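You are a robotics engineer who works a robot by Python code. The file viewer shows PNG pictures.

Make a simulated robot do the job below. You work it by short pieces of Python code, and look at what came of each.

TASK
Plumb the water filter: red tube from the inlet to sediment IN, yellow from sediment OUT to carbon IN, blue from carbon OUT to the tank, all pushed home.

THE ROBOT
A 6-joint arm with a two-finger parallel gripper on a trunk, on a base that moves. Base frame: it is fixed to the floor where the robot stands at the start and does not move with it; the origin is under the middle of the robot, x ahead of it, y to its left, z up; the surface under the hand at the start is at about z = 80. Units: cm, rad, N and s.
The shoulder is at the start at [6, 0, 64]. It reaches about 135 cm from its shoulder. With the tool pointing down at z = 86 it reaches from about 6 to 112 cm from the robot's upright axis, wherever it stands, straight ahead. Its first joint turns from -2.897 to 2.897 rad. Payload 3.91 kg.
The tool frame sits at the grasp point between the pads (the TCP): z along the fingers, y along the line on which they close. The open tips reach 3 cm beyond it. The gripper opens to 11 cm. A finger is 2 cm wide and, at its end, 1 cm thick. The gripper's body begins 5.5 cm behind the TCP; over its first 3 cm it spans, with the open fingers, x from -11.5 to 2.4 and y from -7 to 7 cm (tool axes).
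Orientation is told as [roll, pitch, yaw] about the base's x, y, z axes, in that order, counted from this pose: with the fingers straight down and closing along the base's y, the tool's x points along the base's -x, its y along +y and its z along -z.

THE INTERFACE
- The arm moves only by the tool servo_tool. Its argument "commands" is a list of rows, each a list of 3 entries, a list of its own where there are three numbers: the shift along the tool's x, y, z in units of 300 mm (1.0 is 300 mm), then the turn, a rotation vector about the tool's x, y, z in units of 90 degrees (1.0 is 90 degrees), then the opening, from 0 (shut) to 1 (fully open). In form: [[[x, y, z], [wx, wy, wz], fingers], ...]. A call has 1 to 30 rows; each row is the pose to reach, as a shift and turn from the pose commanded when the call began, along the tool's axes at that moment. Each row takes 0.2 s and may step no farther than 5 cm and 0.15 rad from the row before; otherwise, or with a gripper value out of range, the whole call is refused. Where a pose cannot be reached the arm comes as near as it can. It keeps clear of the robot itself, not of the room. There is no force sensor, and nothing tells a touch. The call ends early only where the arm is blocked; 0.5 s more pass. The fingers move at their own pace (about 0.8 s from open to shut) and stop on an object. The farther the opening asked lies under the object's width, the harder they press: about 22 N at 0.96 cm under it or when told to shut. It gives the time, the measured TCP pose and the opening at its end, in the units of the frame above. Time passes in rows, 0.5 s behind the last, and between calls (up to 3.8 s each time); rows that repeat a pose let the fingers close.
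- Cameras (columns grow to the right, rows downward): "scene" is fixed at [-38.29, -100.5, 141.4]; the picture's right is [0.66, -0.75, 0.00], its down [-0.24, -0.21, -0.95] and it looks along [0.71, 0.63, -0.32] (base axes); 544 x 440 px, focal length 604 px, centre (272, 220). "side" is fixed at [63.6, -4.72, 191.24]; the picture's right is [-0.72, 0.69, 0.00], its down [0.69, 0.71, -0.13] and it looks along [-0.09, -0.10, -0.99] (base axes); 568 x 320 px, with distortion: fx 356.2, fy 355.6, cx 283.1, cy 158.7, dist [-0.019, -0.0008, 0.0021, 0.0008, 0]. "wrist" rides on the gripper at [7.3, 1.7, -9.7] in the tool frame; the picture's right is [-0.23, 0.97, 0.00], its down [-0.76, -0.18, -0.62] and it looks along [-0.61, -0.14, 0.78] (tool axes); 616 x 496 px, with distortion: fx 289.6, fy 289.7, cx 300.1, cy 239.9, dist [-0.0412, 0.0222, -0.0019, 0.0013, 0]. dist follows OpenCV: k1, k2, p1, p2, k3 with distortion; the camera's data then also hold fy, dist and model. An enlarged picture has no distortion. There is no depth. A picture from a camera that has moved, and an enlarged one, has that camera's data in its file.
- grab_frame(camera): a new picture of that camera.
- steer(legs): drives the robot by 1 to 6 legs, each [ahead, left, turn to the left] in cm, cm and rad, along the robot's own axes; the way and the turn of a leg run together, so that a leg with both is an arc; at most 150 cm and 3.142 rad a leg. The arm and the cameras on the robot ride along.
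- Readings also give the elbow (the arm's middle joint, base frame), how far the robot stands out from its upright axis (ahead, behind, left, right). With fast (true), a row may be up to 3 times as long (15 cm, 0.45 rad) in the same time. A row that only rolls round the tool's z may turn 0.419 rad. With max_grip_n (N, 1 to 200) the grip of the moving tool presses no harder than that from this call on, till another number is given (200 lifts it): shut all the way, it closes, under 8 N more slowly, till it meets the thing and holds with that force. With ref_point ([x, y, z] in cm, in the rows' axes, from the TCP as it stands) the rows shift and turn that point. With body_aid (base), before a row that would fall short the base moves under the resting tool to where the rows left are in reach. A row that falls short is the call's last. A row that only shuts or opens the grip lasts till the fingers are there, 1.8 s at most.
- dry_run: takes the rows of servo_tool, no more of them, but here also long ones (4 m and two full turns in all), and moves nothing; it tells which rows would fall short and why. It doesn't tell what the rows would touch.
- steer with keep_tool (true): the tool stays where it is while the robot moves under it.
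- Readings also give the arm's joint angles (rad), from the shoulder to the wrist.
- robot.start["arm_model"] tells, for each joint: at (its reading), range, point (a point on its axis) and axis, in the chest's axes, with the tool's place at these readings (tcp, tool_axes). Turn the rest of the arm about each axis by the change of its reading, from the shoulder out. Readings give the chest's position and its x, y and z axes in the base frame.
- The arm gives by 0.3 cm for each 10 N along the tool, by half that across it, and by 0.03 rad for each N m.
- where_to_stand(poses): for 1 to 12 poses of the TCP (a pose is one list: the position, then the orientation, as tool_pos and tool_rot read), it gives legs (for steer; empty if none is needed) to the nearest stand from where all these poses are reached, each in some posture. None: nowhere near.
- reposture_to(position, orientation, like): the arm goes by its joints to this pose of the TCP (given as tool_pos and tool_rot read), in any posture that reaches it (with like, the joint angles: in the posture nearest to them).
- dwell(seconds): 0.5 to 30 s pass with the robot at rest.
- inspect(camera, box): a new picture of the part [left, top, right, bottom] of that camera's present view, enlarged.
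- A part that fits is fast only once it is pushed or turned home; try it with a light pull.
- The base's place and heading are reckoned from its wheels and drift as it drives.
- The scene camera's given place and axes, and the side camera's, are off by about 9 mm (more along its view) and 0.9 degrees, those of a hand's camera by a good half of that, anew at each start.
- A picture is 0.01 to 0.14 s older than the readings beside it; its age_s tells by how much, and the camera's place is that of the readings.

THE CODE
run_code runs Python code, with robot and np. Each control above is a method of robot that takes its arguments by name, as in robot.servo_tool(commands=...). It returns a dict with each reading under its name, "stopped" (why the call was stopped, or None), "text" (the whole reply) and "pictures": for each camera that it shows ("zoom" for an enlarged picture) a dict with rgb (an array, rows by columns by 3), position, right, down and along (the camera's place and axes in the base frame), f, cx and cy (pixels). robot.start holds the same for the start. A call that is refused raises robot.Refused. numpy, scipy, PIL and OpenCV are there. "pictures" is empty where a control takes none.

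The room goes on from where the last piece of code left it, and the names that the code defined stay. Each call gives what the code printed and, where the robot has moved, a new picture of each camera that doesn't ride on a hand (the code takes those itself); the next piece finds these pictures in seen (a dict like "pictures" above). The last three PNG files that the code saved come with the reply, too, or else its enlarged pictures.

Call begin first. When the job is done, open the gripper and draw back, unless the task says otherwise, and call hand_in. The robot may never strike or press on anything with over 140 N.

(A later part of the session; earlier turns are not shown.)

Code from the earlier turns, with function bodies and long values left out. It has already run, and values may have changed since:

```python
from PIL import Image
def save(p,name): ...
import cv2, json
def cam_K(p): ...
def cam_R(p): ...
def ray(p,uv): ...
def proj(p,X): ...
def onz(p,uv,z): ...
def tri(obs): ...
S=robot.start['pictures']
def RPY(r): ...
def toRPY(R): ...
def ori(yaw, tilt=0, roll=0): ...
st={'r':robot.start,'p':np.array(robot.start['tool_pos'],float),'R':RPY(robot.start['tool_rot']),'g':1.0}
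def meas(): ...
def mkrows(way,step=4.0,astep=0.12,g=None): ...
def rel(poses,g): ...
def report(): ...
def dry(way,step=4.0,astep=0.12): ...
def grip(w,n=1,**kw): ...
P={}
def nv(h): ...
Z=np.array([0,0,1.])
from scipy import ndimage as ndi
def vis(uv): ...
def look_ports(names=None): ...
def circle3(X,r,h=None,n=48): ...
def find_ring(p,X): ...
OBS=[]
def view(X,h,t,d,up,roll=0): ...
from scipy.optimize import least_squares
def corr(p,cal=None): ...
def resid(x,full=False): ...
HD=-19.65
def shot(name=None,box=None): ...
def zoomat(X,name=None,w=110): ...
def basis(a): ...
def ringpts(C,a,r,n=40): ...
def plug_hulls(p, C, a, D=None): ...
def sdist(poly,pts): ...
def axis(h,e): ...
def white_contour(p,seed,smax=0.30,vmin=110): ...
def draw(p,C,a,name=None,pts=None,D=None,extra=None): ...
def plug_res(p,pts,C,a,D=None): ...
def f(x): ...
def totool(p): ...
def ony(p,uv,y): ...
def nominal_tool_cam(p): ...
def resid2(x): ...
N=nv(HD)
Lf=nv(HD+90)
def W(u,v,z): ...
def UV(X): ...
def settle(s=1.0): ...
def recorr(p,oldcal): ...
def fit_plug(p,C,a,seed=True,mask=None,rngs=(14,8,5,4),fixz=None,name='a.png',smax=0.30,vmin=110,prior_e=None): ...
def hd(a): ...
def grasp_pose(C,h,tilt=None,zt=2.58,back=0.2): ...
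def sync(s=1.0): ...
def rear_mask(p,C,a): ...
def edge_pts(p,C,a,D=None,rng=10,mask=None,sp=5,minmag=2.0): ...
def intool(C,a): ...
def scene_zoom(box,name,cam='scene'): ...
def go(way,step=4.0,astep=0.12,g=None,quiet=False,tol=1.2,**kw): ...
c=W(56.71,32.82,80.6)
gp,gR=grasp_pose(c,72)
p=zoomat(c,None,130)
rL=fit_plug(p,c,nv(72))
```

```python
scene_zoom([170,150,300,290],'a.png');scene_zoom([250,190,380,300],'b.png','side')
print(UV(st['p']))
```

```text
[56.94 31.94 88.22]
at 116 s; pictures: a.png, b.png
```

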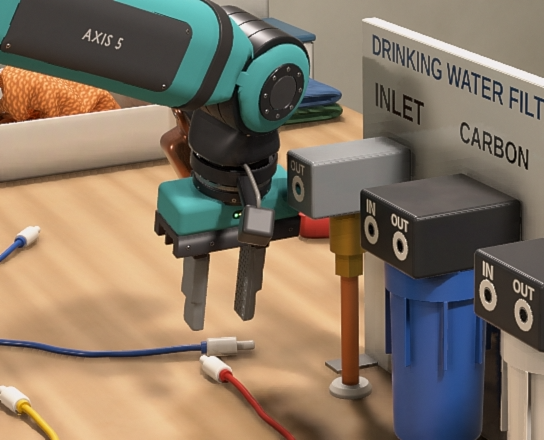

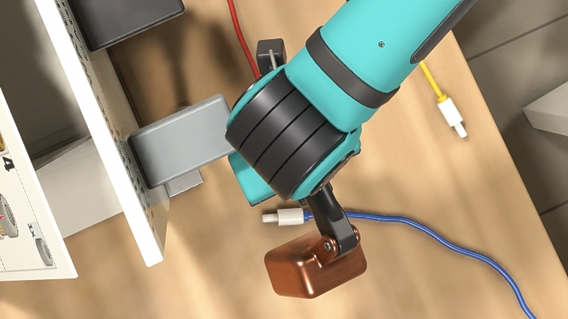

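```python
gp,gR=grasp_pose(rL[0],hd(rL[1]),tilt=-3,zt=2.3,back=0)
go([(gp+Z*5,gR),(gp+Z*1.5,gR)],step=1.5,astep=0.06,g=3.2/11);sync(1)
p=zoomat(rL[0],None,130);rL=fit_plug(p,*rL,seed=False,rngs=(20,12,6,4));intool(*rL)
scene_zoom([170,150,300,290],'b.png');scene_zoom([250,190,380,300],'c.png','side')
```

```text
t 118.1 pos [64.31 12.09 84.25] err [-0.12  0.07 -0.11] rerr(deg) [ 0.31 -0.04 -0.27] w 3.16 q [-0.218, 0.054, 0.0, 1.934, -0.045, 1.176, -1.023] stopped None
shot 24
plug [64.5  11.89 80.67] uv [56.74 32.88 80.67] head/elev [72.29 -1.08] res 0.01 162
in tool [-0.02 -0.22  3.61] axis [-1.    0.   -0.03] tilt -1.5 side 0.15
at 119 s; pictures: scene, side, a.png, b.png, c.png
```

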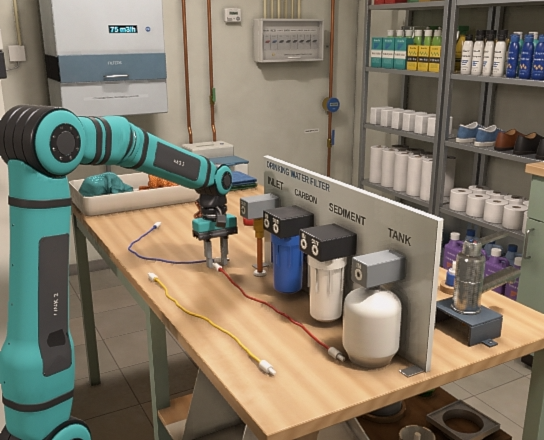

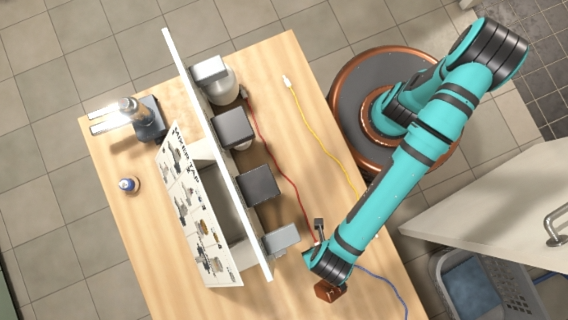

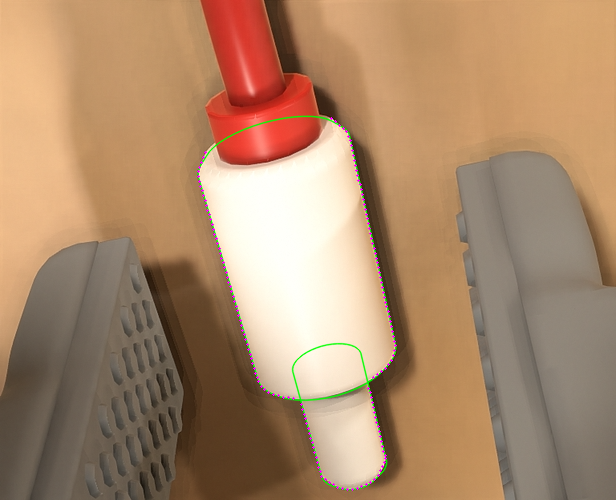

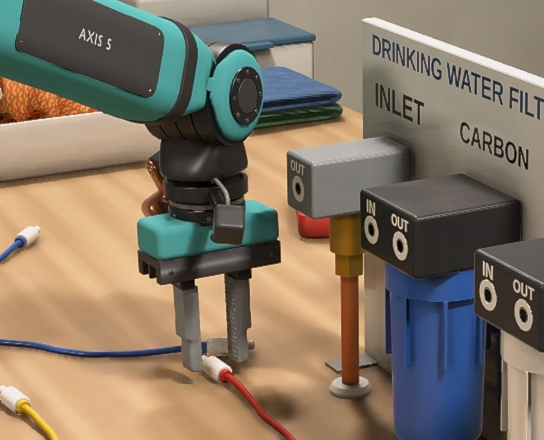

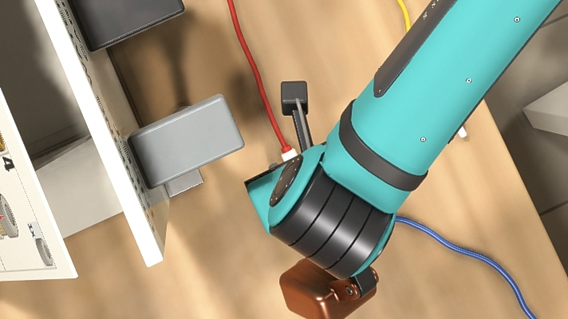

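```python
gp,gR=grasp_pose(rL[0],hd(rL[1]),tilt=-3,zt=2.42,back=0)
go((gp,gR),step=0.7);grip(0,2)
go([(gp+Z*2,gR),(W(49,32,88),ori(70,0)),(W(48,26,104),ori(70,5))],step=1.5)
way=[(W(48,12,122),ori(70,10,-15)),(W(49,-4,133),ori(70,10,-28)),(W(50,-9,137),ori(70,10,-30))]
dry(way)
go(way,step=1.5);settle(3)
scene_zoom([100,40,400,400],'a.png')
```

```text
t 119.8 pos [64.61 12.06 83.16] err [0.08 0.05 0.07] rerr(deg) [-0.18  0.3  -0.28] w 3.16 q [-0.218, 0.068, 0.0, 1.941, -0.049, 1.162, -1.019] stopped None
t 121.2 pos [64.61 12.04 83.14] err [0.08 0.03 0.05] rerr(deg) [-0.19  0.48  0.28] w 1.39 q [-0.218, 0.068, 0.0, 1.941, -0.051, 1.162, -1.028] stopped None
t 125.7 pos [ 54.06   8.42 103.95] err [ 0.11  0.08 -0.05] rerr(deg) [-0.3   0.72  0.18] w 1.39 q [-0.143, -0.195, 0.0, 1.822, 0.075, 1.484, -1.089] stopped None
every row is in reach
t 134.5 pos [ 44.39 -25.06 136.94] err [ 0.33  0.23 -0.06] rerr(deg) [-0.01  0.22  0.28] w 1.39 q [0.726, -0.213, 0.0, 1.253, 0.332, 1.651, -1.801] stopped None
at 138 s; pictures: scene, side, a.png
```

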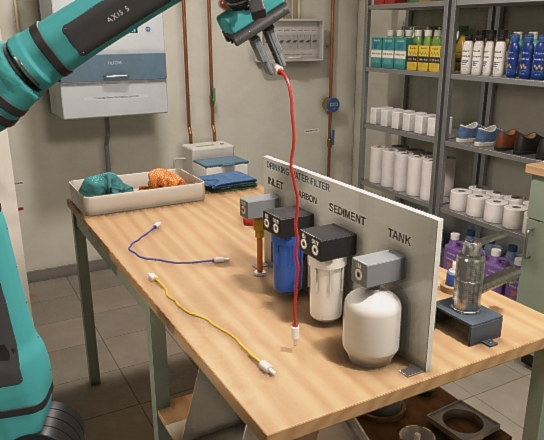

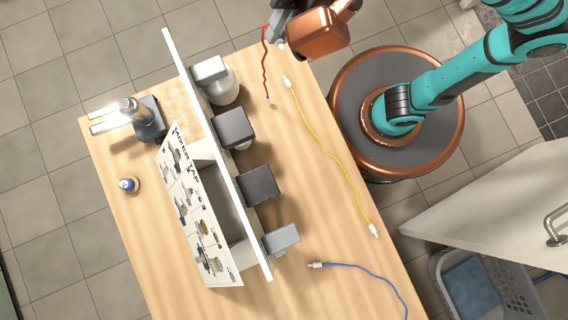

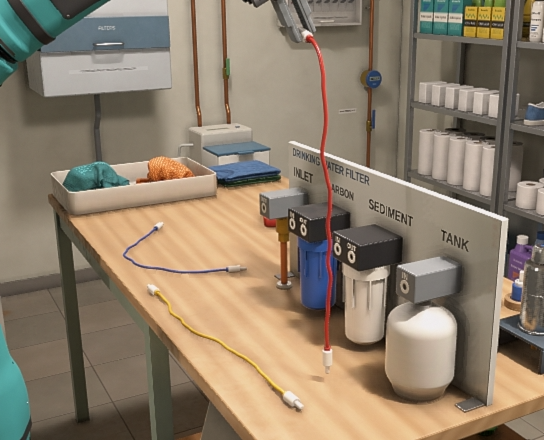

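```python
print(UV(onz(seen['side'],(271,103),83)))
go([(W(48.5,-8,135),ori(70,10,-28)),(W(48.5,-2,131),ori(70,10,-22)),(W(48.5,7,124),ori(70,10,-15)),(W(48.5,17,113),ori(70,5,-5)),(W(48.5,26,99),ori(70,0,0)),(W(48.5,31,87),ori(70,-3,0))],step=1.5)
settle(1)
scene_zoom([120,200,400,400],'a.png')
```

```text
[ 51.64 -14.01  83.  ]
t 148.3 pos [56.26 12.95 87.1 ] err [0.16 0.06 0.1 ] rerr(deg) [-0.27  0.04 -0.04] w 1.39 q [-0.271, -0.082, 0.0, 2.03, -0.049, 1.225, -0.934] stopped None
at 149 s; pictures: scene, side, a.png
```

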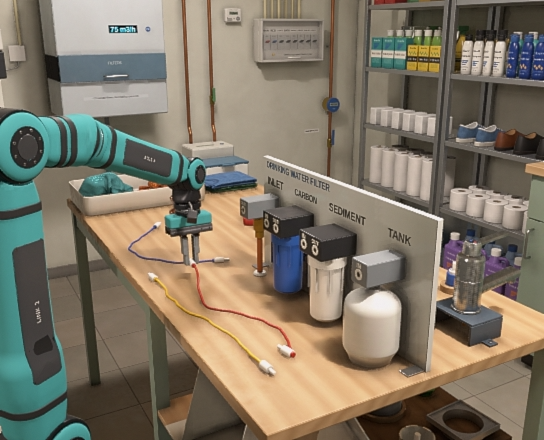

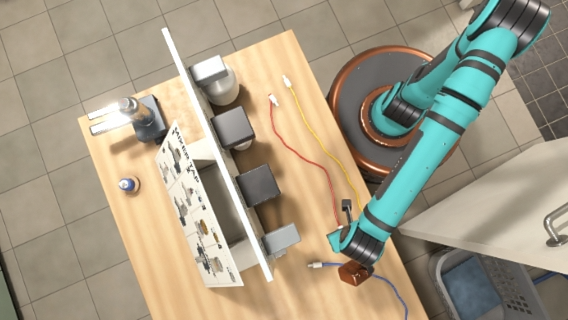

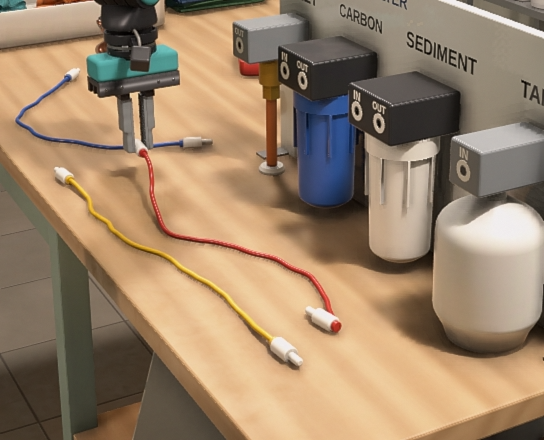

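```python
scene_zoom([240,60,330,150],'a.png','side')
go([(W(49,35,90),ori(70,-3,0)),(W(50,50,92),ori(70,-3,0))],step=1.5);settle(1)
scene_zoom([120,200,400,400],'b.png');scene_zoom([230,60,400,260],'c.png','side')
```

```text
t 152.8 pos [63.84 30.39 91.82] err [-0.06  0.12 -0.18] rerr(deg) [-0.38  0.08 -0.04] w 1.39 q [-0.496, 0.122, 0.0, 1.71, -0.038, 1.351, -0.717] stopped None
at 154 s; pictures: scene, side, a.png, b.png, c.png
```

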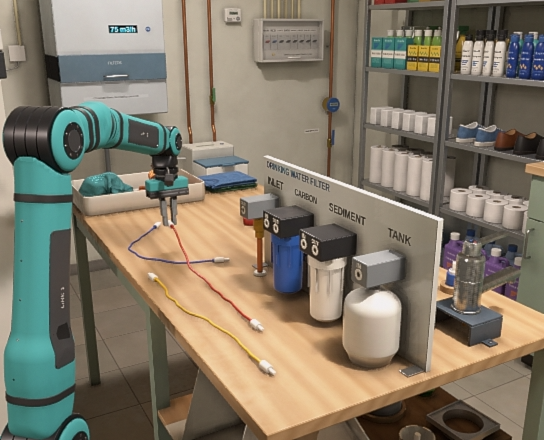

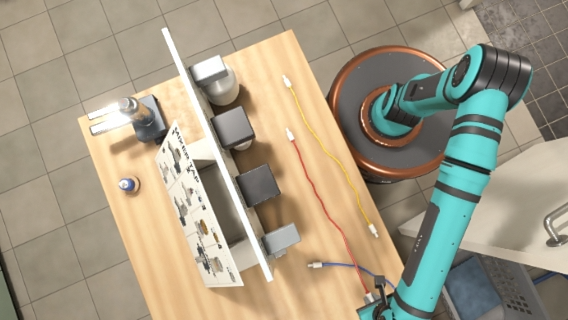

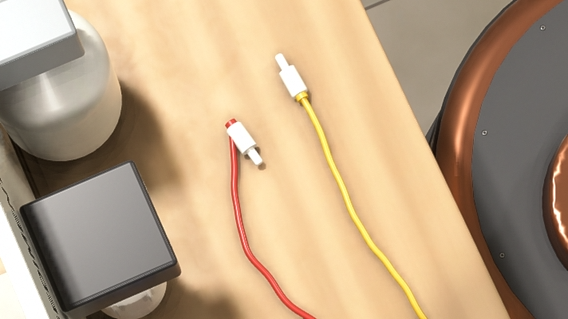

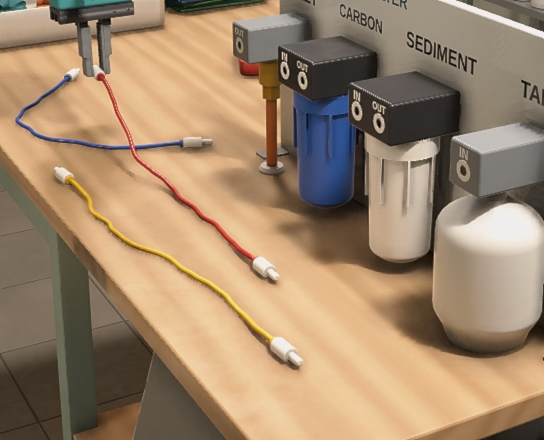

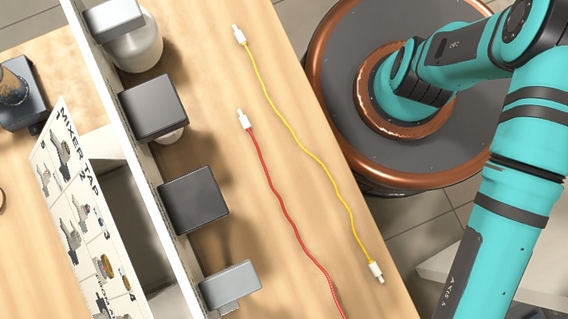

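```python
go([(W(50.5,50,85),ori(70,-3,0)),(W(50.5,50,83.35),ori(70,-3,0))],step=1.5);settle(0.5)
grip(3.6,1)
go((st['p']+Z*3,st['R']),step=1.5)
c=W(50.5,50.1,80.6)
gp,gR=grasp_pose(c,70)
go([(gp+Z*4,gR)],astep=0.08);sync(1)
shot('c.png')
p=zoomat(c,None,130);rL=fit_plug(p,c,nv(70))
```

```text
t 155.6 pos [64.39 30.06 83.6 ] err [ 0.02 -0.05  0.25] rerr(deg) [-0.41  0.15  0.02] w 1.39 q [-0.489, 0.162, 0.0, 1.817, -0.044, 1.203, -0.717] stopped None
t 156.7 pos [64.34 30.21 83.13] err [-0.03  0.1  -0.22] rerr(deg) [-0.61  0.1   0.02] w 3.57 q [-0.49, 0.166, 0.0, 1.82, -0.045, 1.199, -0.716] stopped None
t 157.6 pos [64.31 30.25 86.21] err [-0.06  0.14 -0.14] rerr(deg) [-0.46  0.35  0.01] w 3.57 q [-0.492, 0.148, 0.0, 1.785, -0.044, 1.251, -0.716] stopped None
t 158.9 pos [64.1  29.43 87.  ] err [-0.01  0.04 -0.09] rerr(deg) [-0.2   0.25  0.29] w 3.57 q [-0.412, 0.066, 0.0, 1.88, 0.218, 1.026, -0.911] stopped None
shot 25
shot 26
plug [64.32 30.02 80.63] uv [50.48 49.9  80.63] head/elev [67.27 -3.65] res 0.02 137
at 160 s; pictures: scene, side, c.png, a.png
```

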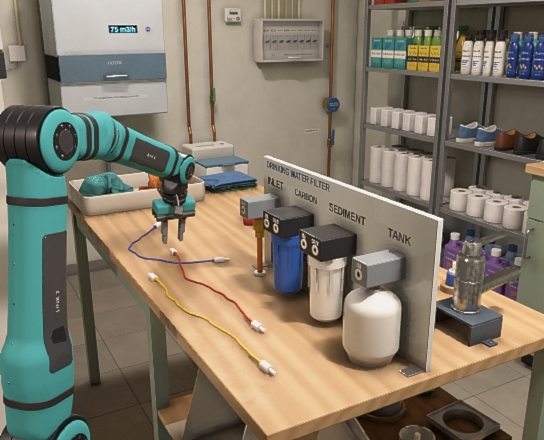

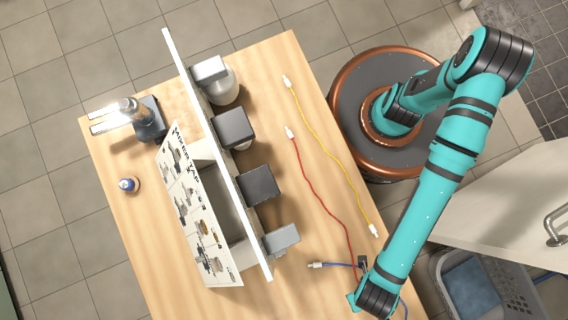

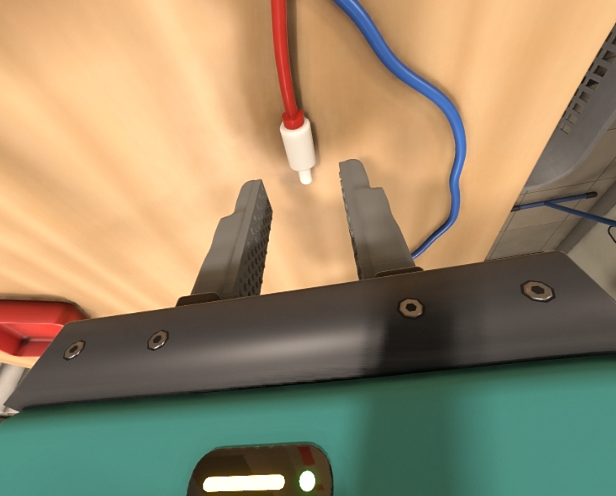

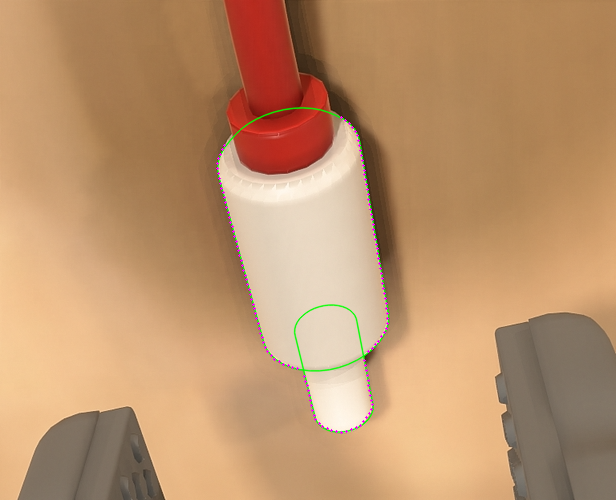

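```python
from scipy.spatial import ConvexHull
BOX=[245,145,365,241]
def toolshot(box=BOX):
    p=shot(None,box); q=corr(nominal_tool_cam(p)); return p,q
def held_fit(q,c,b,w,name='a.png',rngs=(12,7,4,3),prior=None):
    # everything in the tool frame
    fin=np.array([[x_,y_,z_] for x_ in(-1.02,1.02) for y_ in(w/2-0.1,w/2+1.2) for z_ in(-3,3.02)])
    uv=proj(q,fin);fh=uv[ConvexHull(uv).vertices]
    def par(x):
        return x[:3],np.array([-np.cos(x[3])*np.cos(x[4]),np.sin(x[4]),np.sin(x[3])*np.cos(x[4])])
    x=np.r_[c,np.arctan2(b[2],-b[0]),np.arcsin(b[1])];x0=x.copy()
    vd=(c-q['position'])/np.linalg.norm(c-q['position'])
    for rng in rngs:
        C,a=par(x)
        def mask(pts,k):
            ok=sdist(fh,pts)>3
            if w<2 and k==0:
                s0=(C[0]-1.08)/(-a[0])
                for sg in(-1,1):
                    X=np.array([C+a*s+np.array([0,sg*0.8,0]) for s in np.linspace(s0,1.25,60)]);uv=proj(q,X)
                    ok&=np.min(np.linalg.norm(pts[:,None]-uv[None],axis=2),1)>7
            return ok
        pts=edge_pts(q,C,a,None,rng,mask,sp=3)
        def f(x):
            r=plug_res(q,pts,*par(x))
            if prior: r=np.r_[r,(x[:3]-x0[:3])@vd/0.05*prior,(x[3]-x0[3])/0.02*prior]
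            return r
        s=least_squares(f,x,loss='cauchy',f_scale=0.7);x=s.x
    C,a=par(x);draw(q,C,a,name,pts)
    print('held',np.round(C,3),'tilt',round(np.degrees(x[3]),2),'side',round(np.degrees(x[4]),2),'tip',C+a*2.905,'res',round(float(np.median(abs(s.fun))),2),len(pts))
    return C,a
def descend(pl,tilt=15):
    gp,gR=grasp_pose(pl[0],hd(pl[1]),tilt)
    go((gp+Z*1.2,gR),step=1.5,quiet=True);sync(0.7)
    p=zoomat(pl[0],None,130);pl=fit_plug(p,*pl,seed=False,rngs=(24,12,6,4),name='a.png')
    gp,gR=grasp_pose(pl[0],hd(pl[1]),tilt)
    go((gp,gR),step=0.6,quiet=True);sync(0.7)
    c,b=intool(*pl);p,q=toolshot();c,b=held_fit(q,c,b,st['r']['width'],'a.png',rngs=(24,12,6,4));return c,b
pre=descend(rL)
```

```text
shot 27
plug [64.31 30.13 80.71] uv [50.43 50.   80.71] head/elev [67.2  -3.84] res 0.02 135
in tool [-0.16  0.09  2.68] axis [-0.95 -0.    0.32] tilt 18.96 side -0.02
shot 28
held [-0.12 -0.01  2.68] tilt 19.22 side -0.02 tip [-2.86 -0.01  3.64] res 0.08 247
at 163 s; pictures: scene, side, a.png
```

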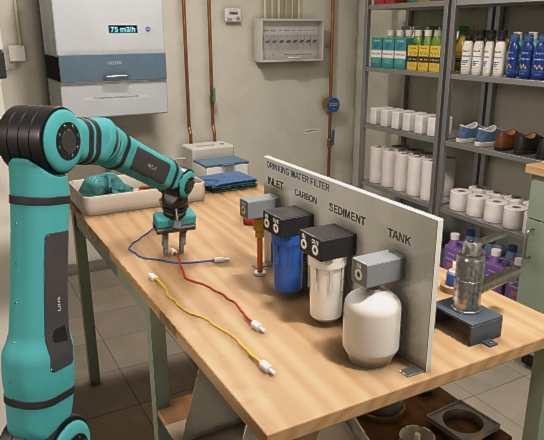

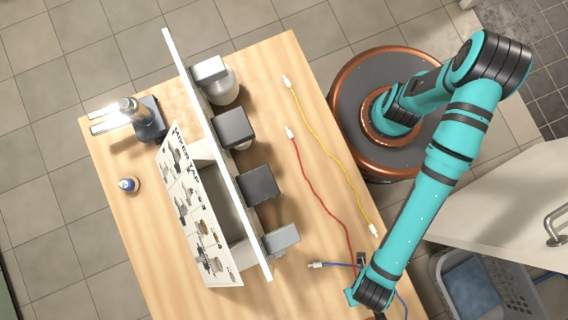

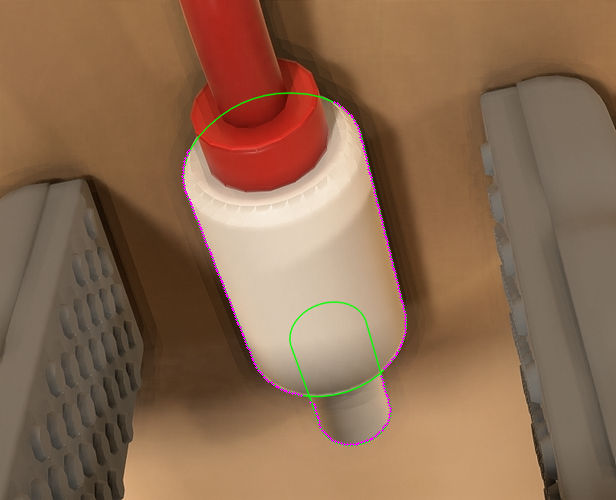

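```python
go((st['p']-Z*0.13,st['R']),quiet=True);settle(0.5)
p,q=toolshot();pre=held_fit(q,*pre,st['r']['width'],'a.png')
grip(0,2)
go((st['p']+Z*8-Lf*3,st['R']),step=1.5);settle(0.7)
p,q=toolshot();held=held_fit(q,pre[0]*[1,0,1],pre[1],st['r']['width'],'b.png')
save(p,'c.png')
```

```text
shot 29
held [-0.12 -0.01  2.63] tilt 19.18 side -0.02 tip [-2.86 -0.01  3.59] res 0.44 248
t 164.6 pos [63.97 29.27 83.17] err [-0.08 -0.04  0.04] rerr(deg) [0.04 0.1  0.03] w 1.39 q [-0.414, 0.08, 0.0, 1.937, 0.223, 0.939, -0.876] stopped None
t 166.3 pos [62.95 26.41 91.1 ] err [-0.09 -0.07 -0.03] rerr(deg) [0.04 0.1  0.03] w 1.39 q [-0.375, 0.009, 0.0, 1.869, 0.211, 1.086, -0.881] stopped None
shot 30
held [-0.15 -0.02  2.67] tilt 18.15 side 0.37 tip [-2.91 -0.    3.58] res 0.06 52
at 167 s; pictures: scene, side, a.png, b.png, c.png
```

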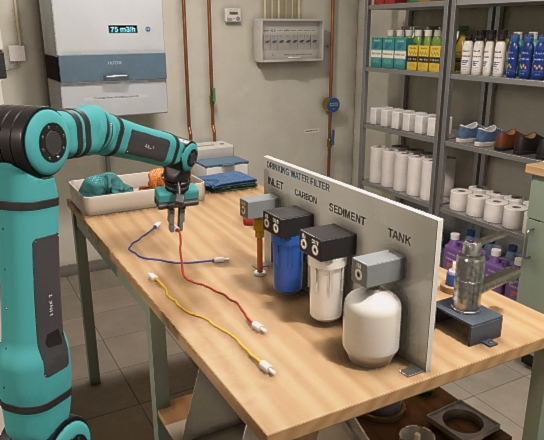

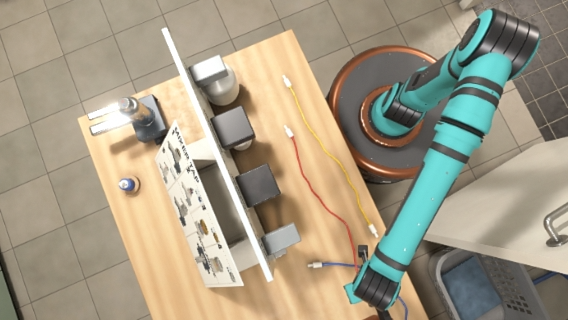

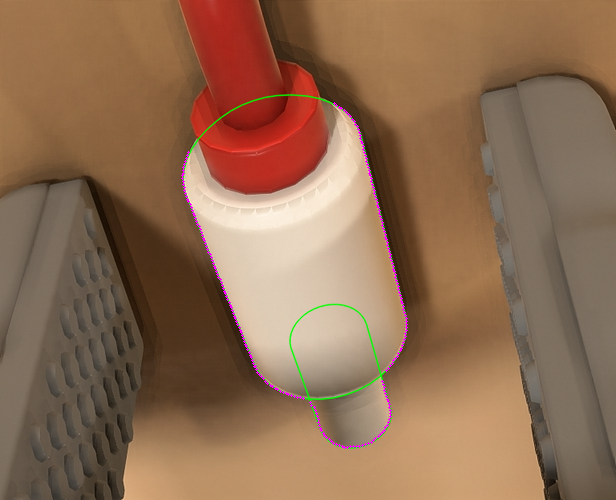

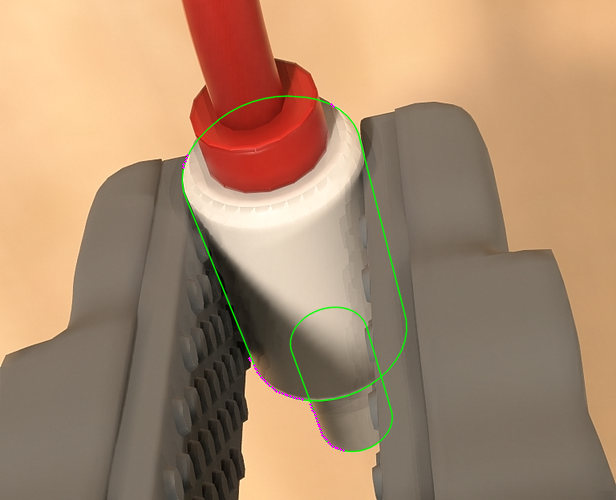

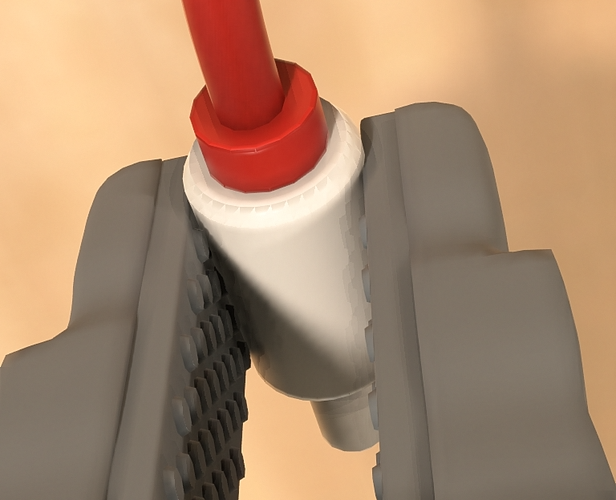

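```python
def hold_R(held,bias=0.6):
    c,b=held;t=np.degrees(np.arctan2(b[2],-b[0]))-bias
    return ori(HD,t)
def tip_t(held): return held[0]+held[1]*2.905
def front(Pp,held,d,dv=0,dz=0):
    R=hold_R(held);return Pp-N*d+Lf*dv+Z*dz-R@tip_t(held),R
def occl(q,held,w):
    hs=[]
    for sg in(-1,1):
        for zr,th in(((-5,3.02),1.05),((-5,1.1),1.7)):
            fin=np.array([[x_,sg*y_,z_] for x_ in(-1.02,1.02) for y_ in(w/2-0.12,w/2+th) for z_ in zr]);uv=proj(q,fin);hs.append(uv[ConvexHull(uv).vertices])
    if held is not None: hs+=plug_hulls(q,*held)
    return hs
RO,RI=1.046,0.5
def ring_fit(q,Xt,nt,held,w,name='a.png',rngs=(25,12,6,3,3),prior=0.3,free_r=False):
    im=cv2.GaussianBlur(cv2.cvtColor(np.asarray(q['rgb']).astype(np.uint8),cv2.COLOR_RGB2GRAY).astype(np.float32),(0,0),1.0)
    hs=occl(q,held,w) if w is not None else [];X=Xt.copy();H,Wd=im.shape;vd=(Xt-q['position'])/np.linalg.norm(Xt-q['position'])
    rr=[RO,RI]
    for rng in rngs:
        E=[]
        for r,sg in zip(rr,(-1,1)):
            uv=proj(q,ringpts(X,nt,r,90));t=np.roll(uv,-1,0)-np.roll(uv,1,0);n=np.c_[t[:,1],-t[:,0]];n/=np.linalg.norm(n,axis=1)[:,None];n*=np.sign(((uv-uv.mean(0))*n).sum(1))[:,None]
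            pts=[]
            for a_,n_ in zip(uv,n):
                u=np.arange(-rng,rng+.01,.5);Y=a_+u[:,None]*n_
                if Y.min()<1 or Y[:,0].max()>Wd-2 or Y[:,1].max()>H-2: continue
                g=sg*np.gradient(ndi.map_coordinates(im,[Y[:,1],Y[:,0]],order=1))*2;i=np.argmax(g)
                if g[i]>2.5 and 0<i<len(u)-1: pts.append(Y[i])
            pts=np.array(pts).reshape(-1,2)
            for h in hs:
                if len(pts): pts=pts[sdist(h,pts)>5]
            E.append(pts)
        def f(x):
            o=[]
            for r,pts in zip(x[3:] if free_r else rr,E):
                if len(pts): o.append(sdist(proj(q,ringpts(x[:3],nt,r,120)),pts))
            return np.r_[np.concatenate(o),(x[:3]-Xt)@vd/0.05*prior]
        s=least_squares(f,np.r_[X,rr] if free_r else X,loss='cauchy',f_scale=max(0.7,rng/6));X=s.x[:3]
        if free_r: rr=list(s.x[3:])
    if name:
        out=np.asarray(q['rgb']).astype(np.uint8).copy() if held is None else draw(q,*held)
        for r in rr: cv2.polylines(out,[np.round(proj(q,ringpts(X,nt,r,60))*16).astype(np.int32)],True,(0,255,255),1,cv2.LINE_AA,4)
        for pts in E:
            for a_ in pts: cv2.circle(out,(int(a_[0]),int(a_[1])),1,(255,0,255),-1)
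        Image.fromarray(out).save(name)
    print('ring',np.round(X,3),'n',[len(e) for e in E],'res',round(float(np.median(abs(s.fun))),2),np.array(rr)*10 if free_r else '')
    return X
for i in (1,2,6,7,18,19,30):
    n,p,uv,b=OBS[i];q=corr(p);o_,v_=ray(q,uv);X0=o_+v_*np.linalg.norm(P[n]-o_)
    X=ring_fit(q,X0,N,None,None,None,rngs=(8,4,3),prior=30,free_r=True)
fp,fR=front(P['inlet'],held,2.5,dv=4.0)
way=[(W(48,40,98),ori(50,16)),(W(48,31,102),ori(HD,17)),(fp,fR)]
go(way,step=2,astep=0.08);sync(1)
shot('b.png');scene_zoom([170,150,330,330],'a.png')
```

```text
ring [ 55.77 -24.4   98.12] n [90, 90] res 0.02 [10.49  5.55]
ring [ 54.3  -28.55  98.12] n [90, 90] res 0.01 [10.49  5.55]
ring [ 54.28 -28.65  98.13] n [90, 90] res 0.05 [10.49  5.56]
ring [ 49.23 -42.55  98.16] n [90, 90] res 0.02 [10.46  5.56]
ring [61.29 -8.93 98.11] n [90, 90] res 0.02 [10.48  5.55]
ring [ 59.8  -13.07  98.12] n [90, 90] res 0.02 [10.48  5.55]
ring [65.45  2.71 98.13] n [90, 90] res 0.05 [10.43  5.55]
t 172.5 pos [ 61.     8.71 100.82] err [0.18 0.09 0.16] rerr(deg) [-0.11  0.18 -0.17] w 1.39 q [-0.218, -0.157, 0.0, 1.862, -0.176, 1.182, 0.611] stopped None
shot 31
at 174 s; pictures: scene, side, b.png, a.png
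```

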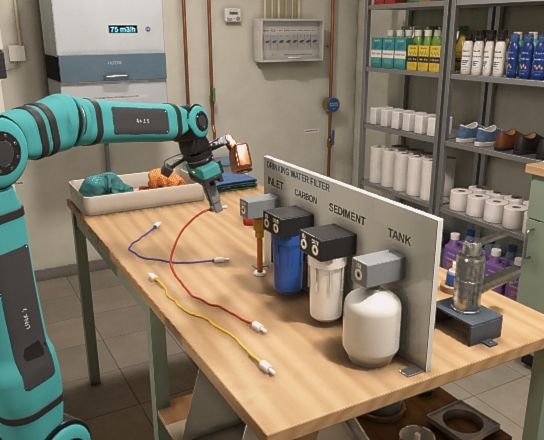

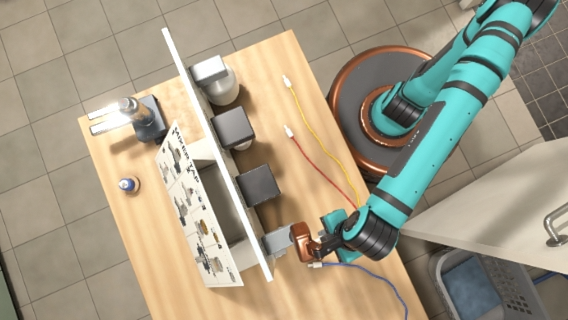

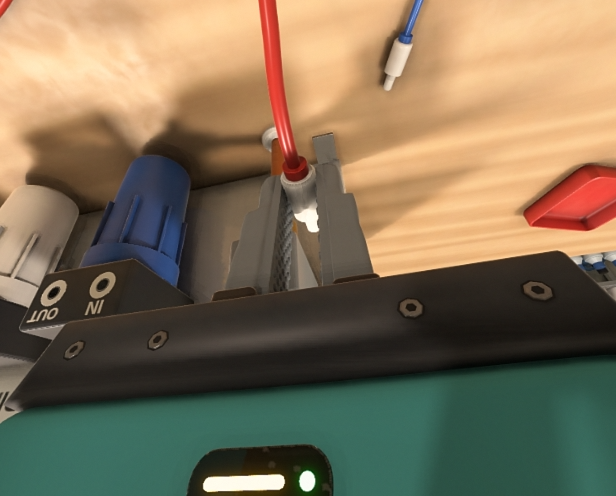

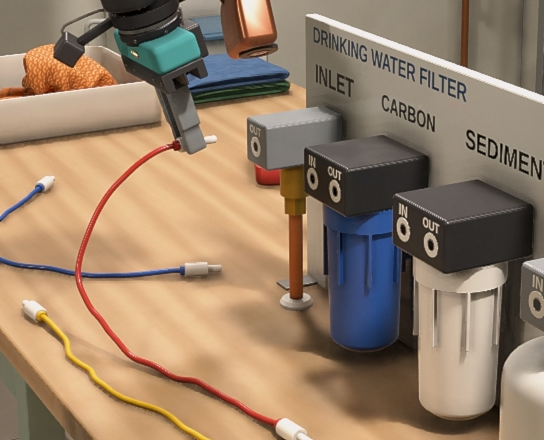

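```python
RO,RI=1.048,0.555
def measure_port(n,held,name='a.png',guess=None):
    tp,tR=meas();Xw=P[n] if guess is None else guess;Xt=tR.T@(Xw-tp);nt=tR.T@N
    f=corr(nominal_tool_cam(S['wrist']));uv=proj(f,Xt)
    if abs(uv[0]-310)<35: box=[250,175,370,271] if uv[1]<255 else [250,uv[1]-75,370,uv[1]+21]
    else: box=[uv[0]-60,uv[1]-48,uv[0]+60,uv[1]+48]
    p,q=toolshot(box)
    X=ring_fit(q,Xt,nt,held,st['r']['width'],name)
    Xw=tp+tR@X;e=tR@(X-tip_t(held))
    print('  port uv',UV(Xw),' port-tip (u,v,z)',UV(e));return Xw,UV(e)
ims=[]
for dv in (-4.3,1.15,0):
    go(front(P['inlet'],held,2.0,dv=dv),step=1.5,quiet=True);settle(1)
    print('cmd tip',UV(st['p']+st['R']@tip_t(held)))
    Xw,e=measure_port('inlet',held);ims.append(np.array(Image.open('a.png')));print('  port by cmd',UV(st['p']+st['R']@tip_t(held))+e)
Image.fromarray(np.hstack(ims)).save('a.png')
scene_zoom([205,175,295,248],'b.png');
```

```text
cmd tip [58.73 20.27 98.13]
shot 32
ring [-5.    4.42  4.05] n [90, 90] res 0.03 
  port uv [60.88 24.62 98.15]  port-tip (u,v,z) [2.12 4.43 0.16]
  port by cmd [60.85 24.7  98.29]
cmd tip [58.73 25.72 98.13]
shot 33
ring [-4.99 -1.15  3.98] n [30, 75] res 0.03 
  port uv [60.83 24.68 98.31]  port-tip (u,v,z) [ 2.12 -1.13  0.23]
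  port by cmd [60.85 24.59 98.36]
cmd tip [58.73 24.57 98.13]
shot 34
ring [-5.01  0.04  4.05] n [26, 0] res 0.03 
  port uv [60.76 24.56 98.19]  port-tip (u,v,z) [2.15 0.05 0.18]
  port by cmd [60.88 24.62 98.3 ]
at 181 s; pictures: scene, side, a.png, b.png
```

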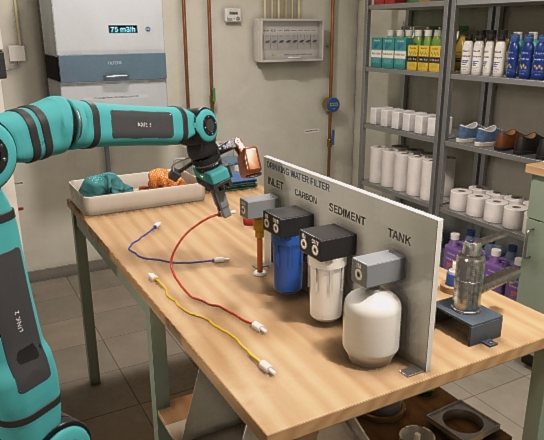

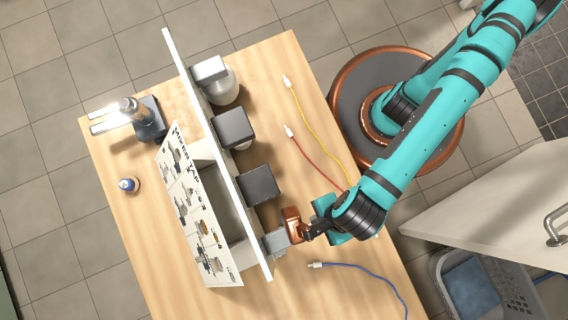

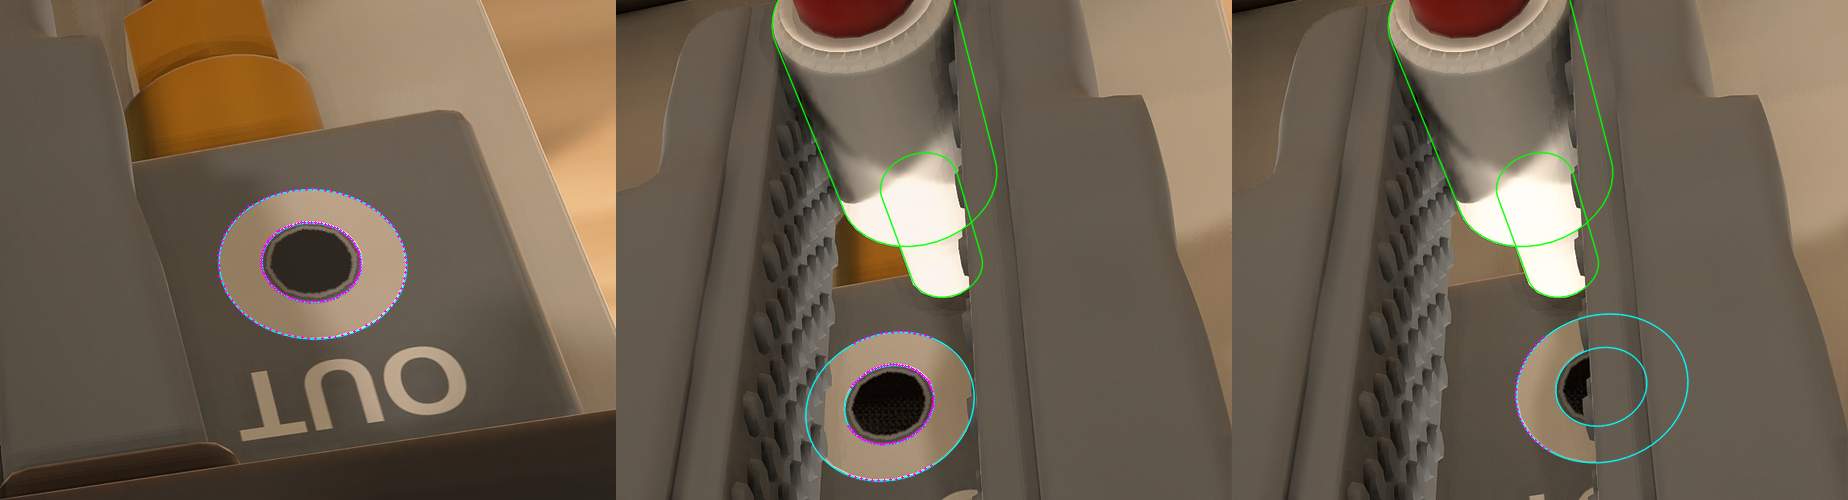

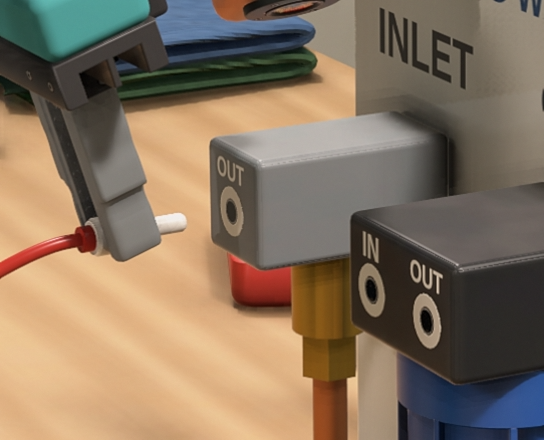

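```python
go((st['p']+W(2.13-0.3,0.05,0.19),st['R']),step=0.6,quiet=True);settle(1)
Xw,e=measure_port('inlet',held)
def port_scene(n,name,w=70):
    uv=proj(S['scene'],P[n]+np.array([0,0,-2.3]));return scene_zoom([uv[0]-w*0.6,uv[1]-w*0.45,uv[0]+w*0.4,uv[1]+w*0.36],name)
port_scene('inlet','b.png',90);scene_zoom([230,190,360,300],'c.png','side')
```

```text
shot 35
ring [-3.2   0.05  3.7 ] n [28, 16] res 0.13 
  port uv [60.79 24.58 98.06]  port-tip (u,v,z) [ 0.31  0.06 -0.03]
at 183 s; pictures: scene, side, a.png, b.png, c.png
```

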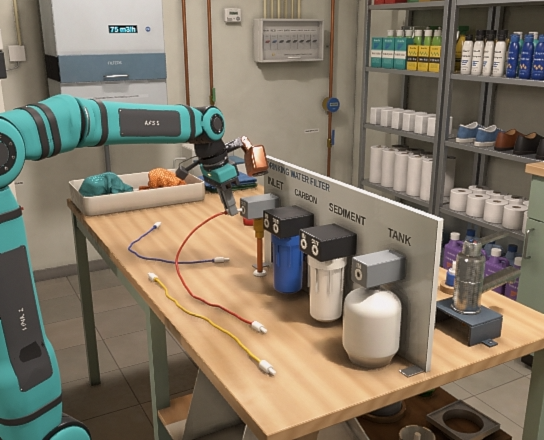

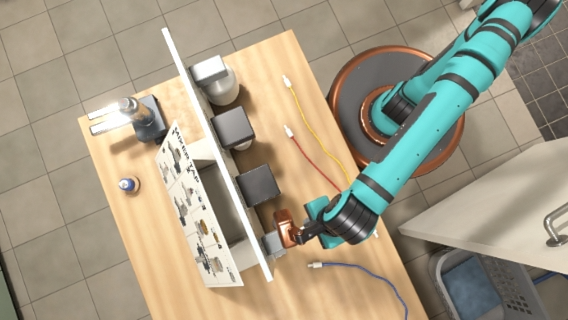

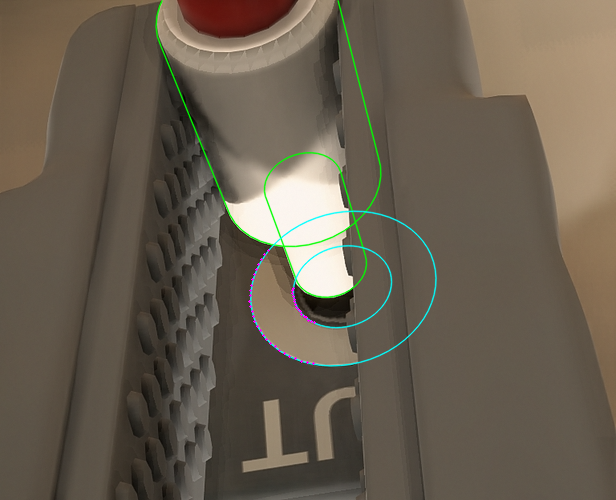

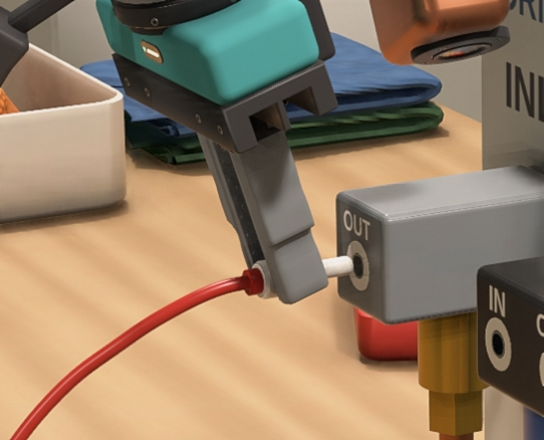

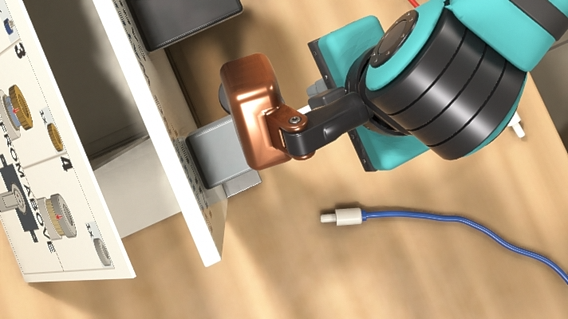

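```python
def push(du,dv=0,dz=0,step=0.25):
    go((st['p']+W(du,dv,dz),st['R']),step=step,quiet=True);settle(0.7);report()
ims=[];ims2=[]
for du,dv in ((1.0,0.05),(0.9,0)):
    push(du,dv);Xw,e=measure_port('inlet',held);ims.append(np.array(Image.open('a.png')));ims2.append(port_scene('inlet','b.png',70)['rgb'])
Image.fromarray(np.hstack(ims)).save('a.png');Image.fromarray(np.hstack(ims2)).save('b.png')
```

```text
t 185.0 pos [ 62.55   3.71 100.74] err [-0.1  -0.12 -0.11] rerr(deg) [0.09 0.41 0.44] w 1.39 q [-0.113, -0.145, 0.0, 1.852, -0.14, 1.166, 0.487] stopped None
shot 36
ring [-2.4   0.01  3.33] n [14, 15] res 0.08 
  port uv [60.93 24.56 98.26]  port-tip (u,v,z) [-0.56  0.    0.08]
t 186.7 pos [ 63.18   3.65 100.66] err [-0.32  0.12 -0.19] rerr(deg) [0.21 0.91 0.36] w 1.39 q [-0.106, -0.131, 0.0, 1.84, -0.136, 1.171, 0.48] stopped None
shot 37
ring [-3.6  -0.8   5.74] n [3, 14] res 0.23 
  port uv [63.37 23.91 96.19]  port-tip (u,v,z) [ 1.28 -0.79 -1.88]
at 187 s; pictures: scene, side, a.png, b.png
```

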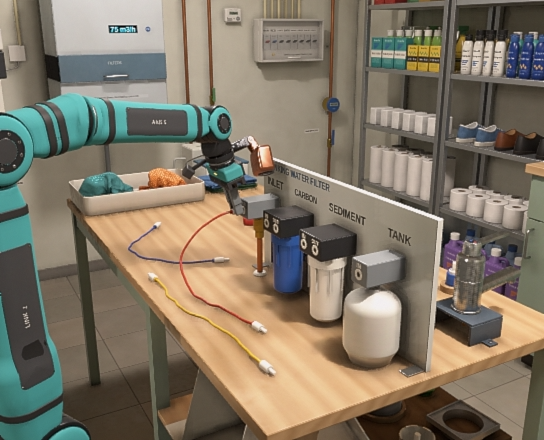

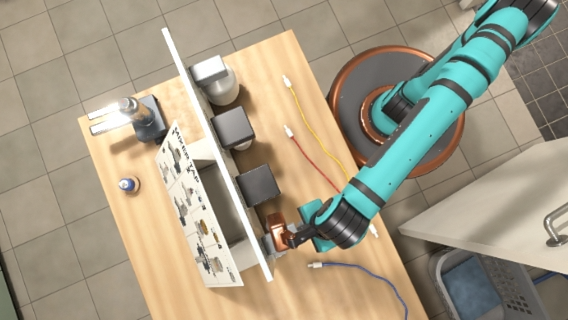

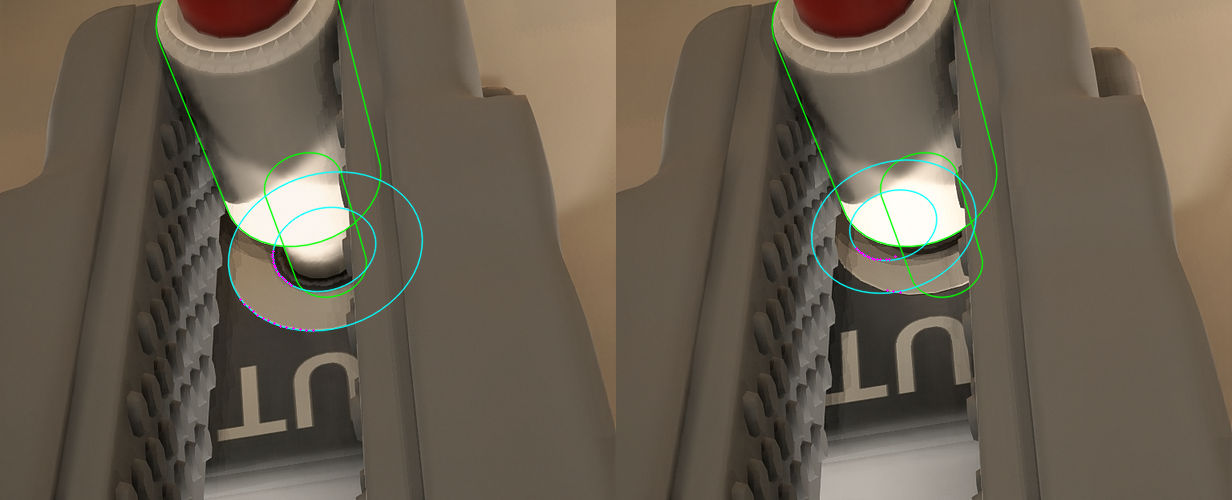

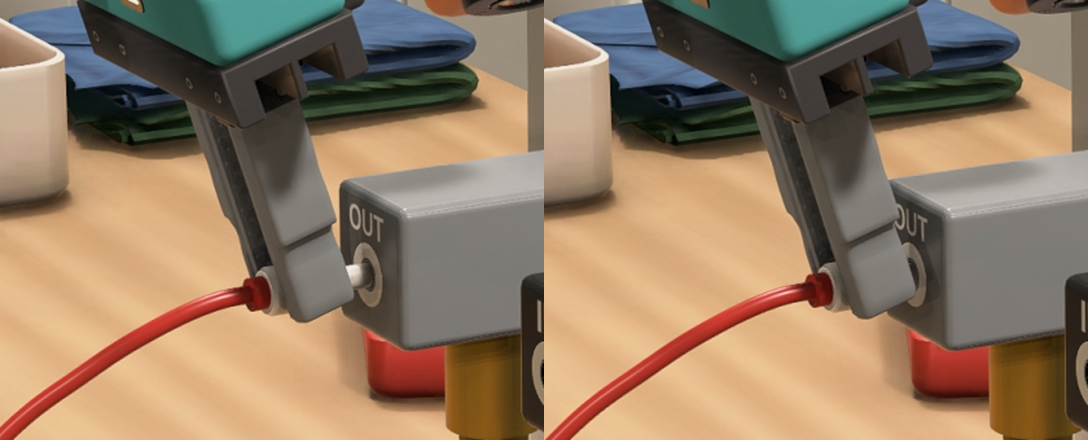

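```python
def depth(held,name='a.png',refit=False):
    p,q=toolshot([250,165,370,261]);w=st['r']['width']
    c,b=held;tip=tip_t(held);tp,tR=meas();nt=tR.T@N
    im=cv2.GaussianBlur(cv2.cvtColor(np.asarray(q['rgb']).astype(np.uint8),cv2.COLOR_RGB2GRAY).astype(np.float32),(0,0),1.0)
    hs=occl(q,held,w);best=[]
    for d in np.arange(-0.6,1.9,0.01):
        X=tip-b*d;up=tR.T@Z;lf=tR.T@Lf;th=np.radians(np.linspace(-50,5,30))
        dirs=np.outer(np.cos(th),up)+np.outer(np.sin(th),lf)
        a_=proj(q,X+dirs*(RO-0.04));b_=proj(q,X+dirs*(RO+0.04));ok=np.ones(len(th),bool)
        for h in hs: ok&=sdist(h,a_)>2
        if ok.sum()<5: best.append((0,d));continue
        v=lambda Y:ndi.map_coordinates(im,[Y[ok,1],Y[ok,0]],order=1)
        best.append((np.mean((v(a_)-v(b_))/(v(a_)+v(b_)+10)),d))
    sc,d=max(best);out=draw(q,*held)
    cv2.polylines(out,[np.round(proj(q,ringpts(tip-b*d,nt,RO,60))*16).astype(np.int32)],True,(0,255,255),1,cv2.LINE_AA,4)
    if name: Image.fromarray(out).save(name)
    print('  depth',round(d,2),'score',round(sc,2));return d,out
ims=[];d,o=depth(held);ims.append(o)
for du in (0.25,0.25):
    push(du);d,o=depth(held);ims.append(o)
Image.fromarray(np.hstack(ims)).save('a.png');port_scene('inlet','b.png',70);
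```

```text
shot 38
  depth 1.1 score 0.4
t 188.1 pos [ 63.24   3.51 100.66] err [-0.49  0.07 -0.19] rerr(deg) [0.19 0.86 0.36] w 1.39 q [-0.103, -0.127, 0.0, 1.836, -0.134, 1.171, 0.476] stopped None
shot 39
  depth 1.4 score 0.4
t 189.3 pos [ 63.63   3.49 100.57] err [-0.34  0.13 -0.28] rerr(deg) [0.1  0.95 0.22] w 1.39 q [-0.103, -0.122, 0.0, 1.831, -0.136, 1.173, 0.48] stopped None
shot 40
  depth 1.6 score 0.42
at 189 s; pictures: scene, side, a.png, b.png
```

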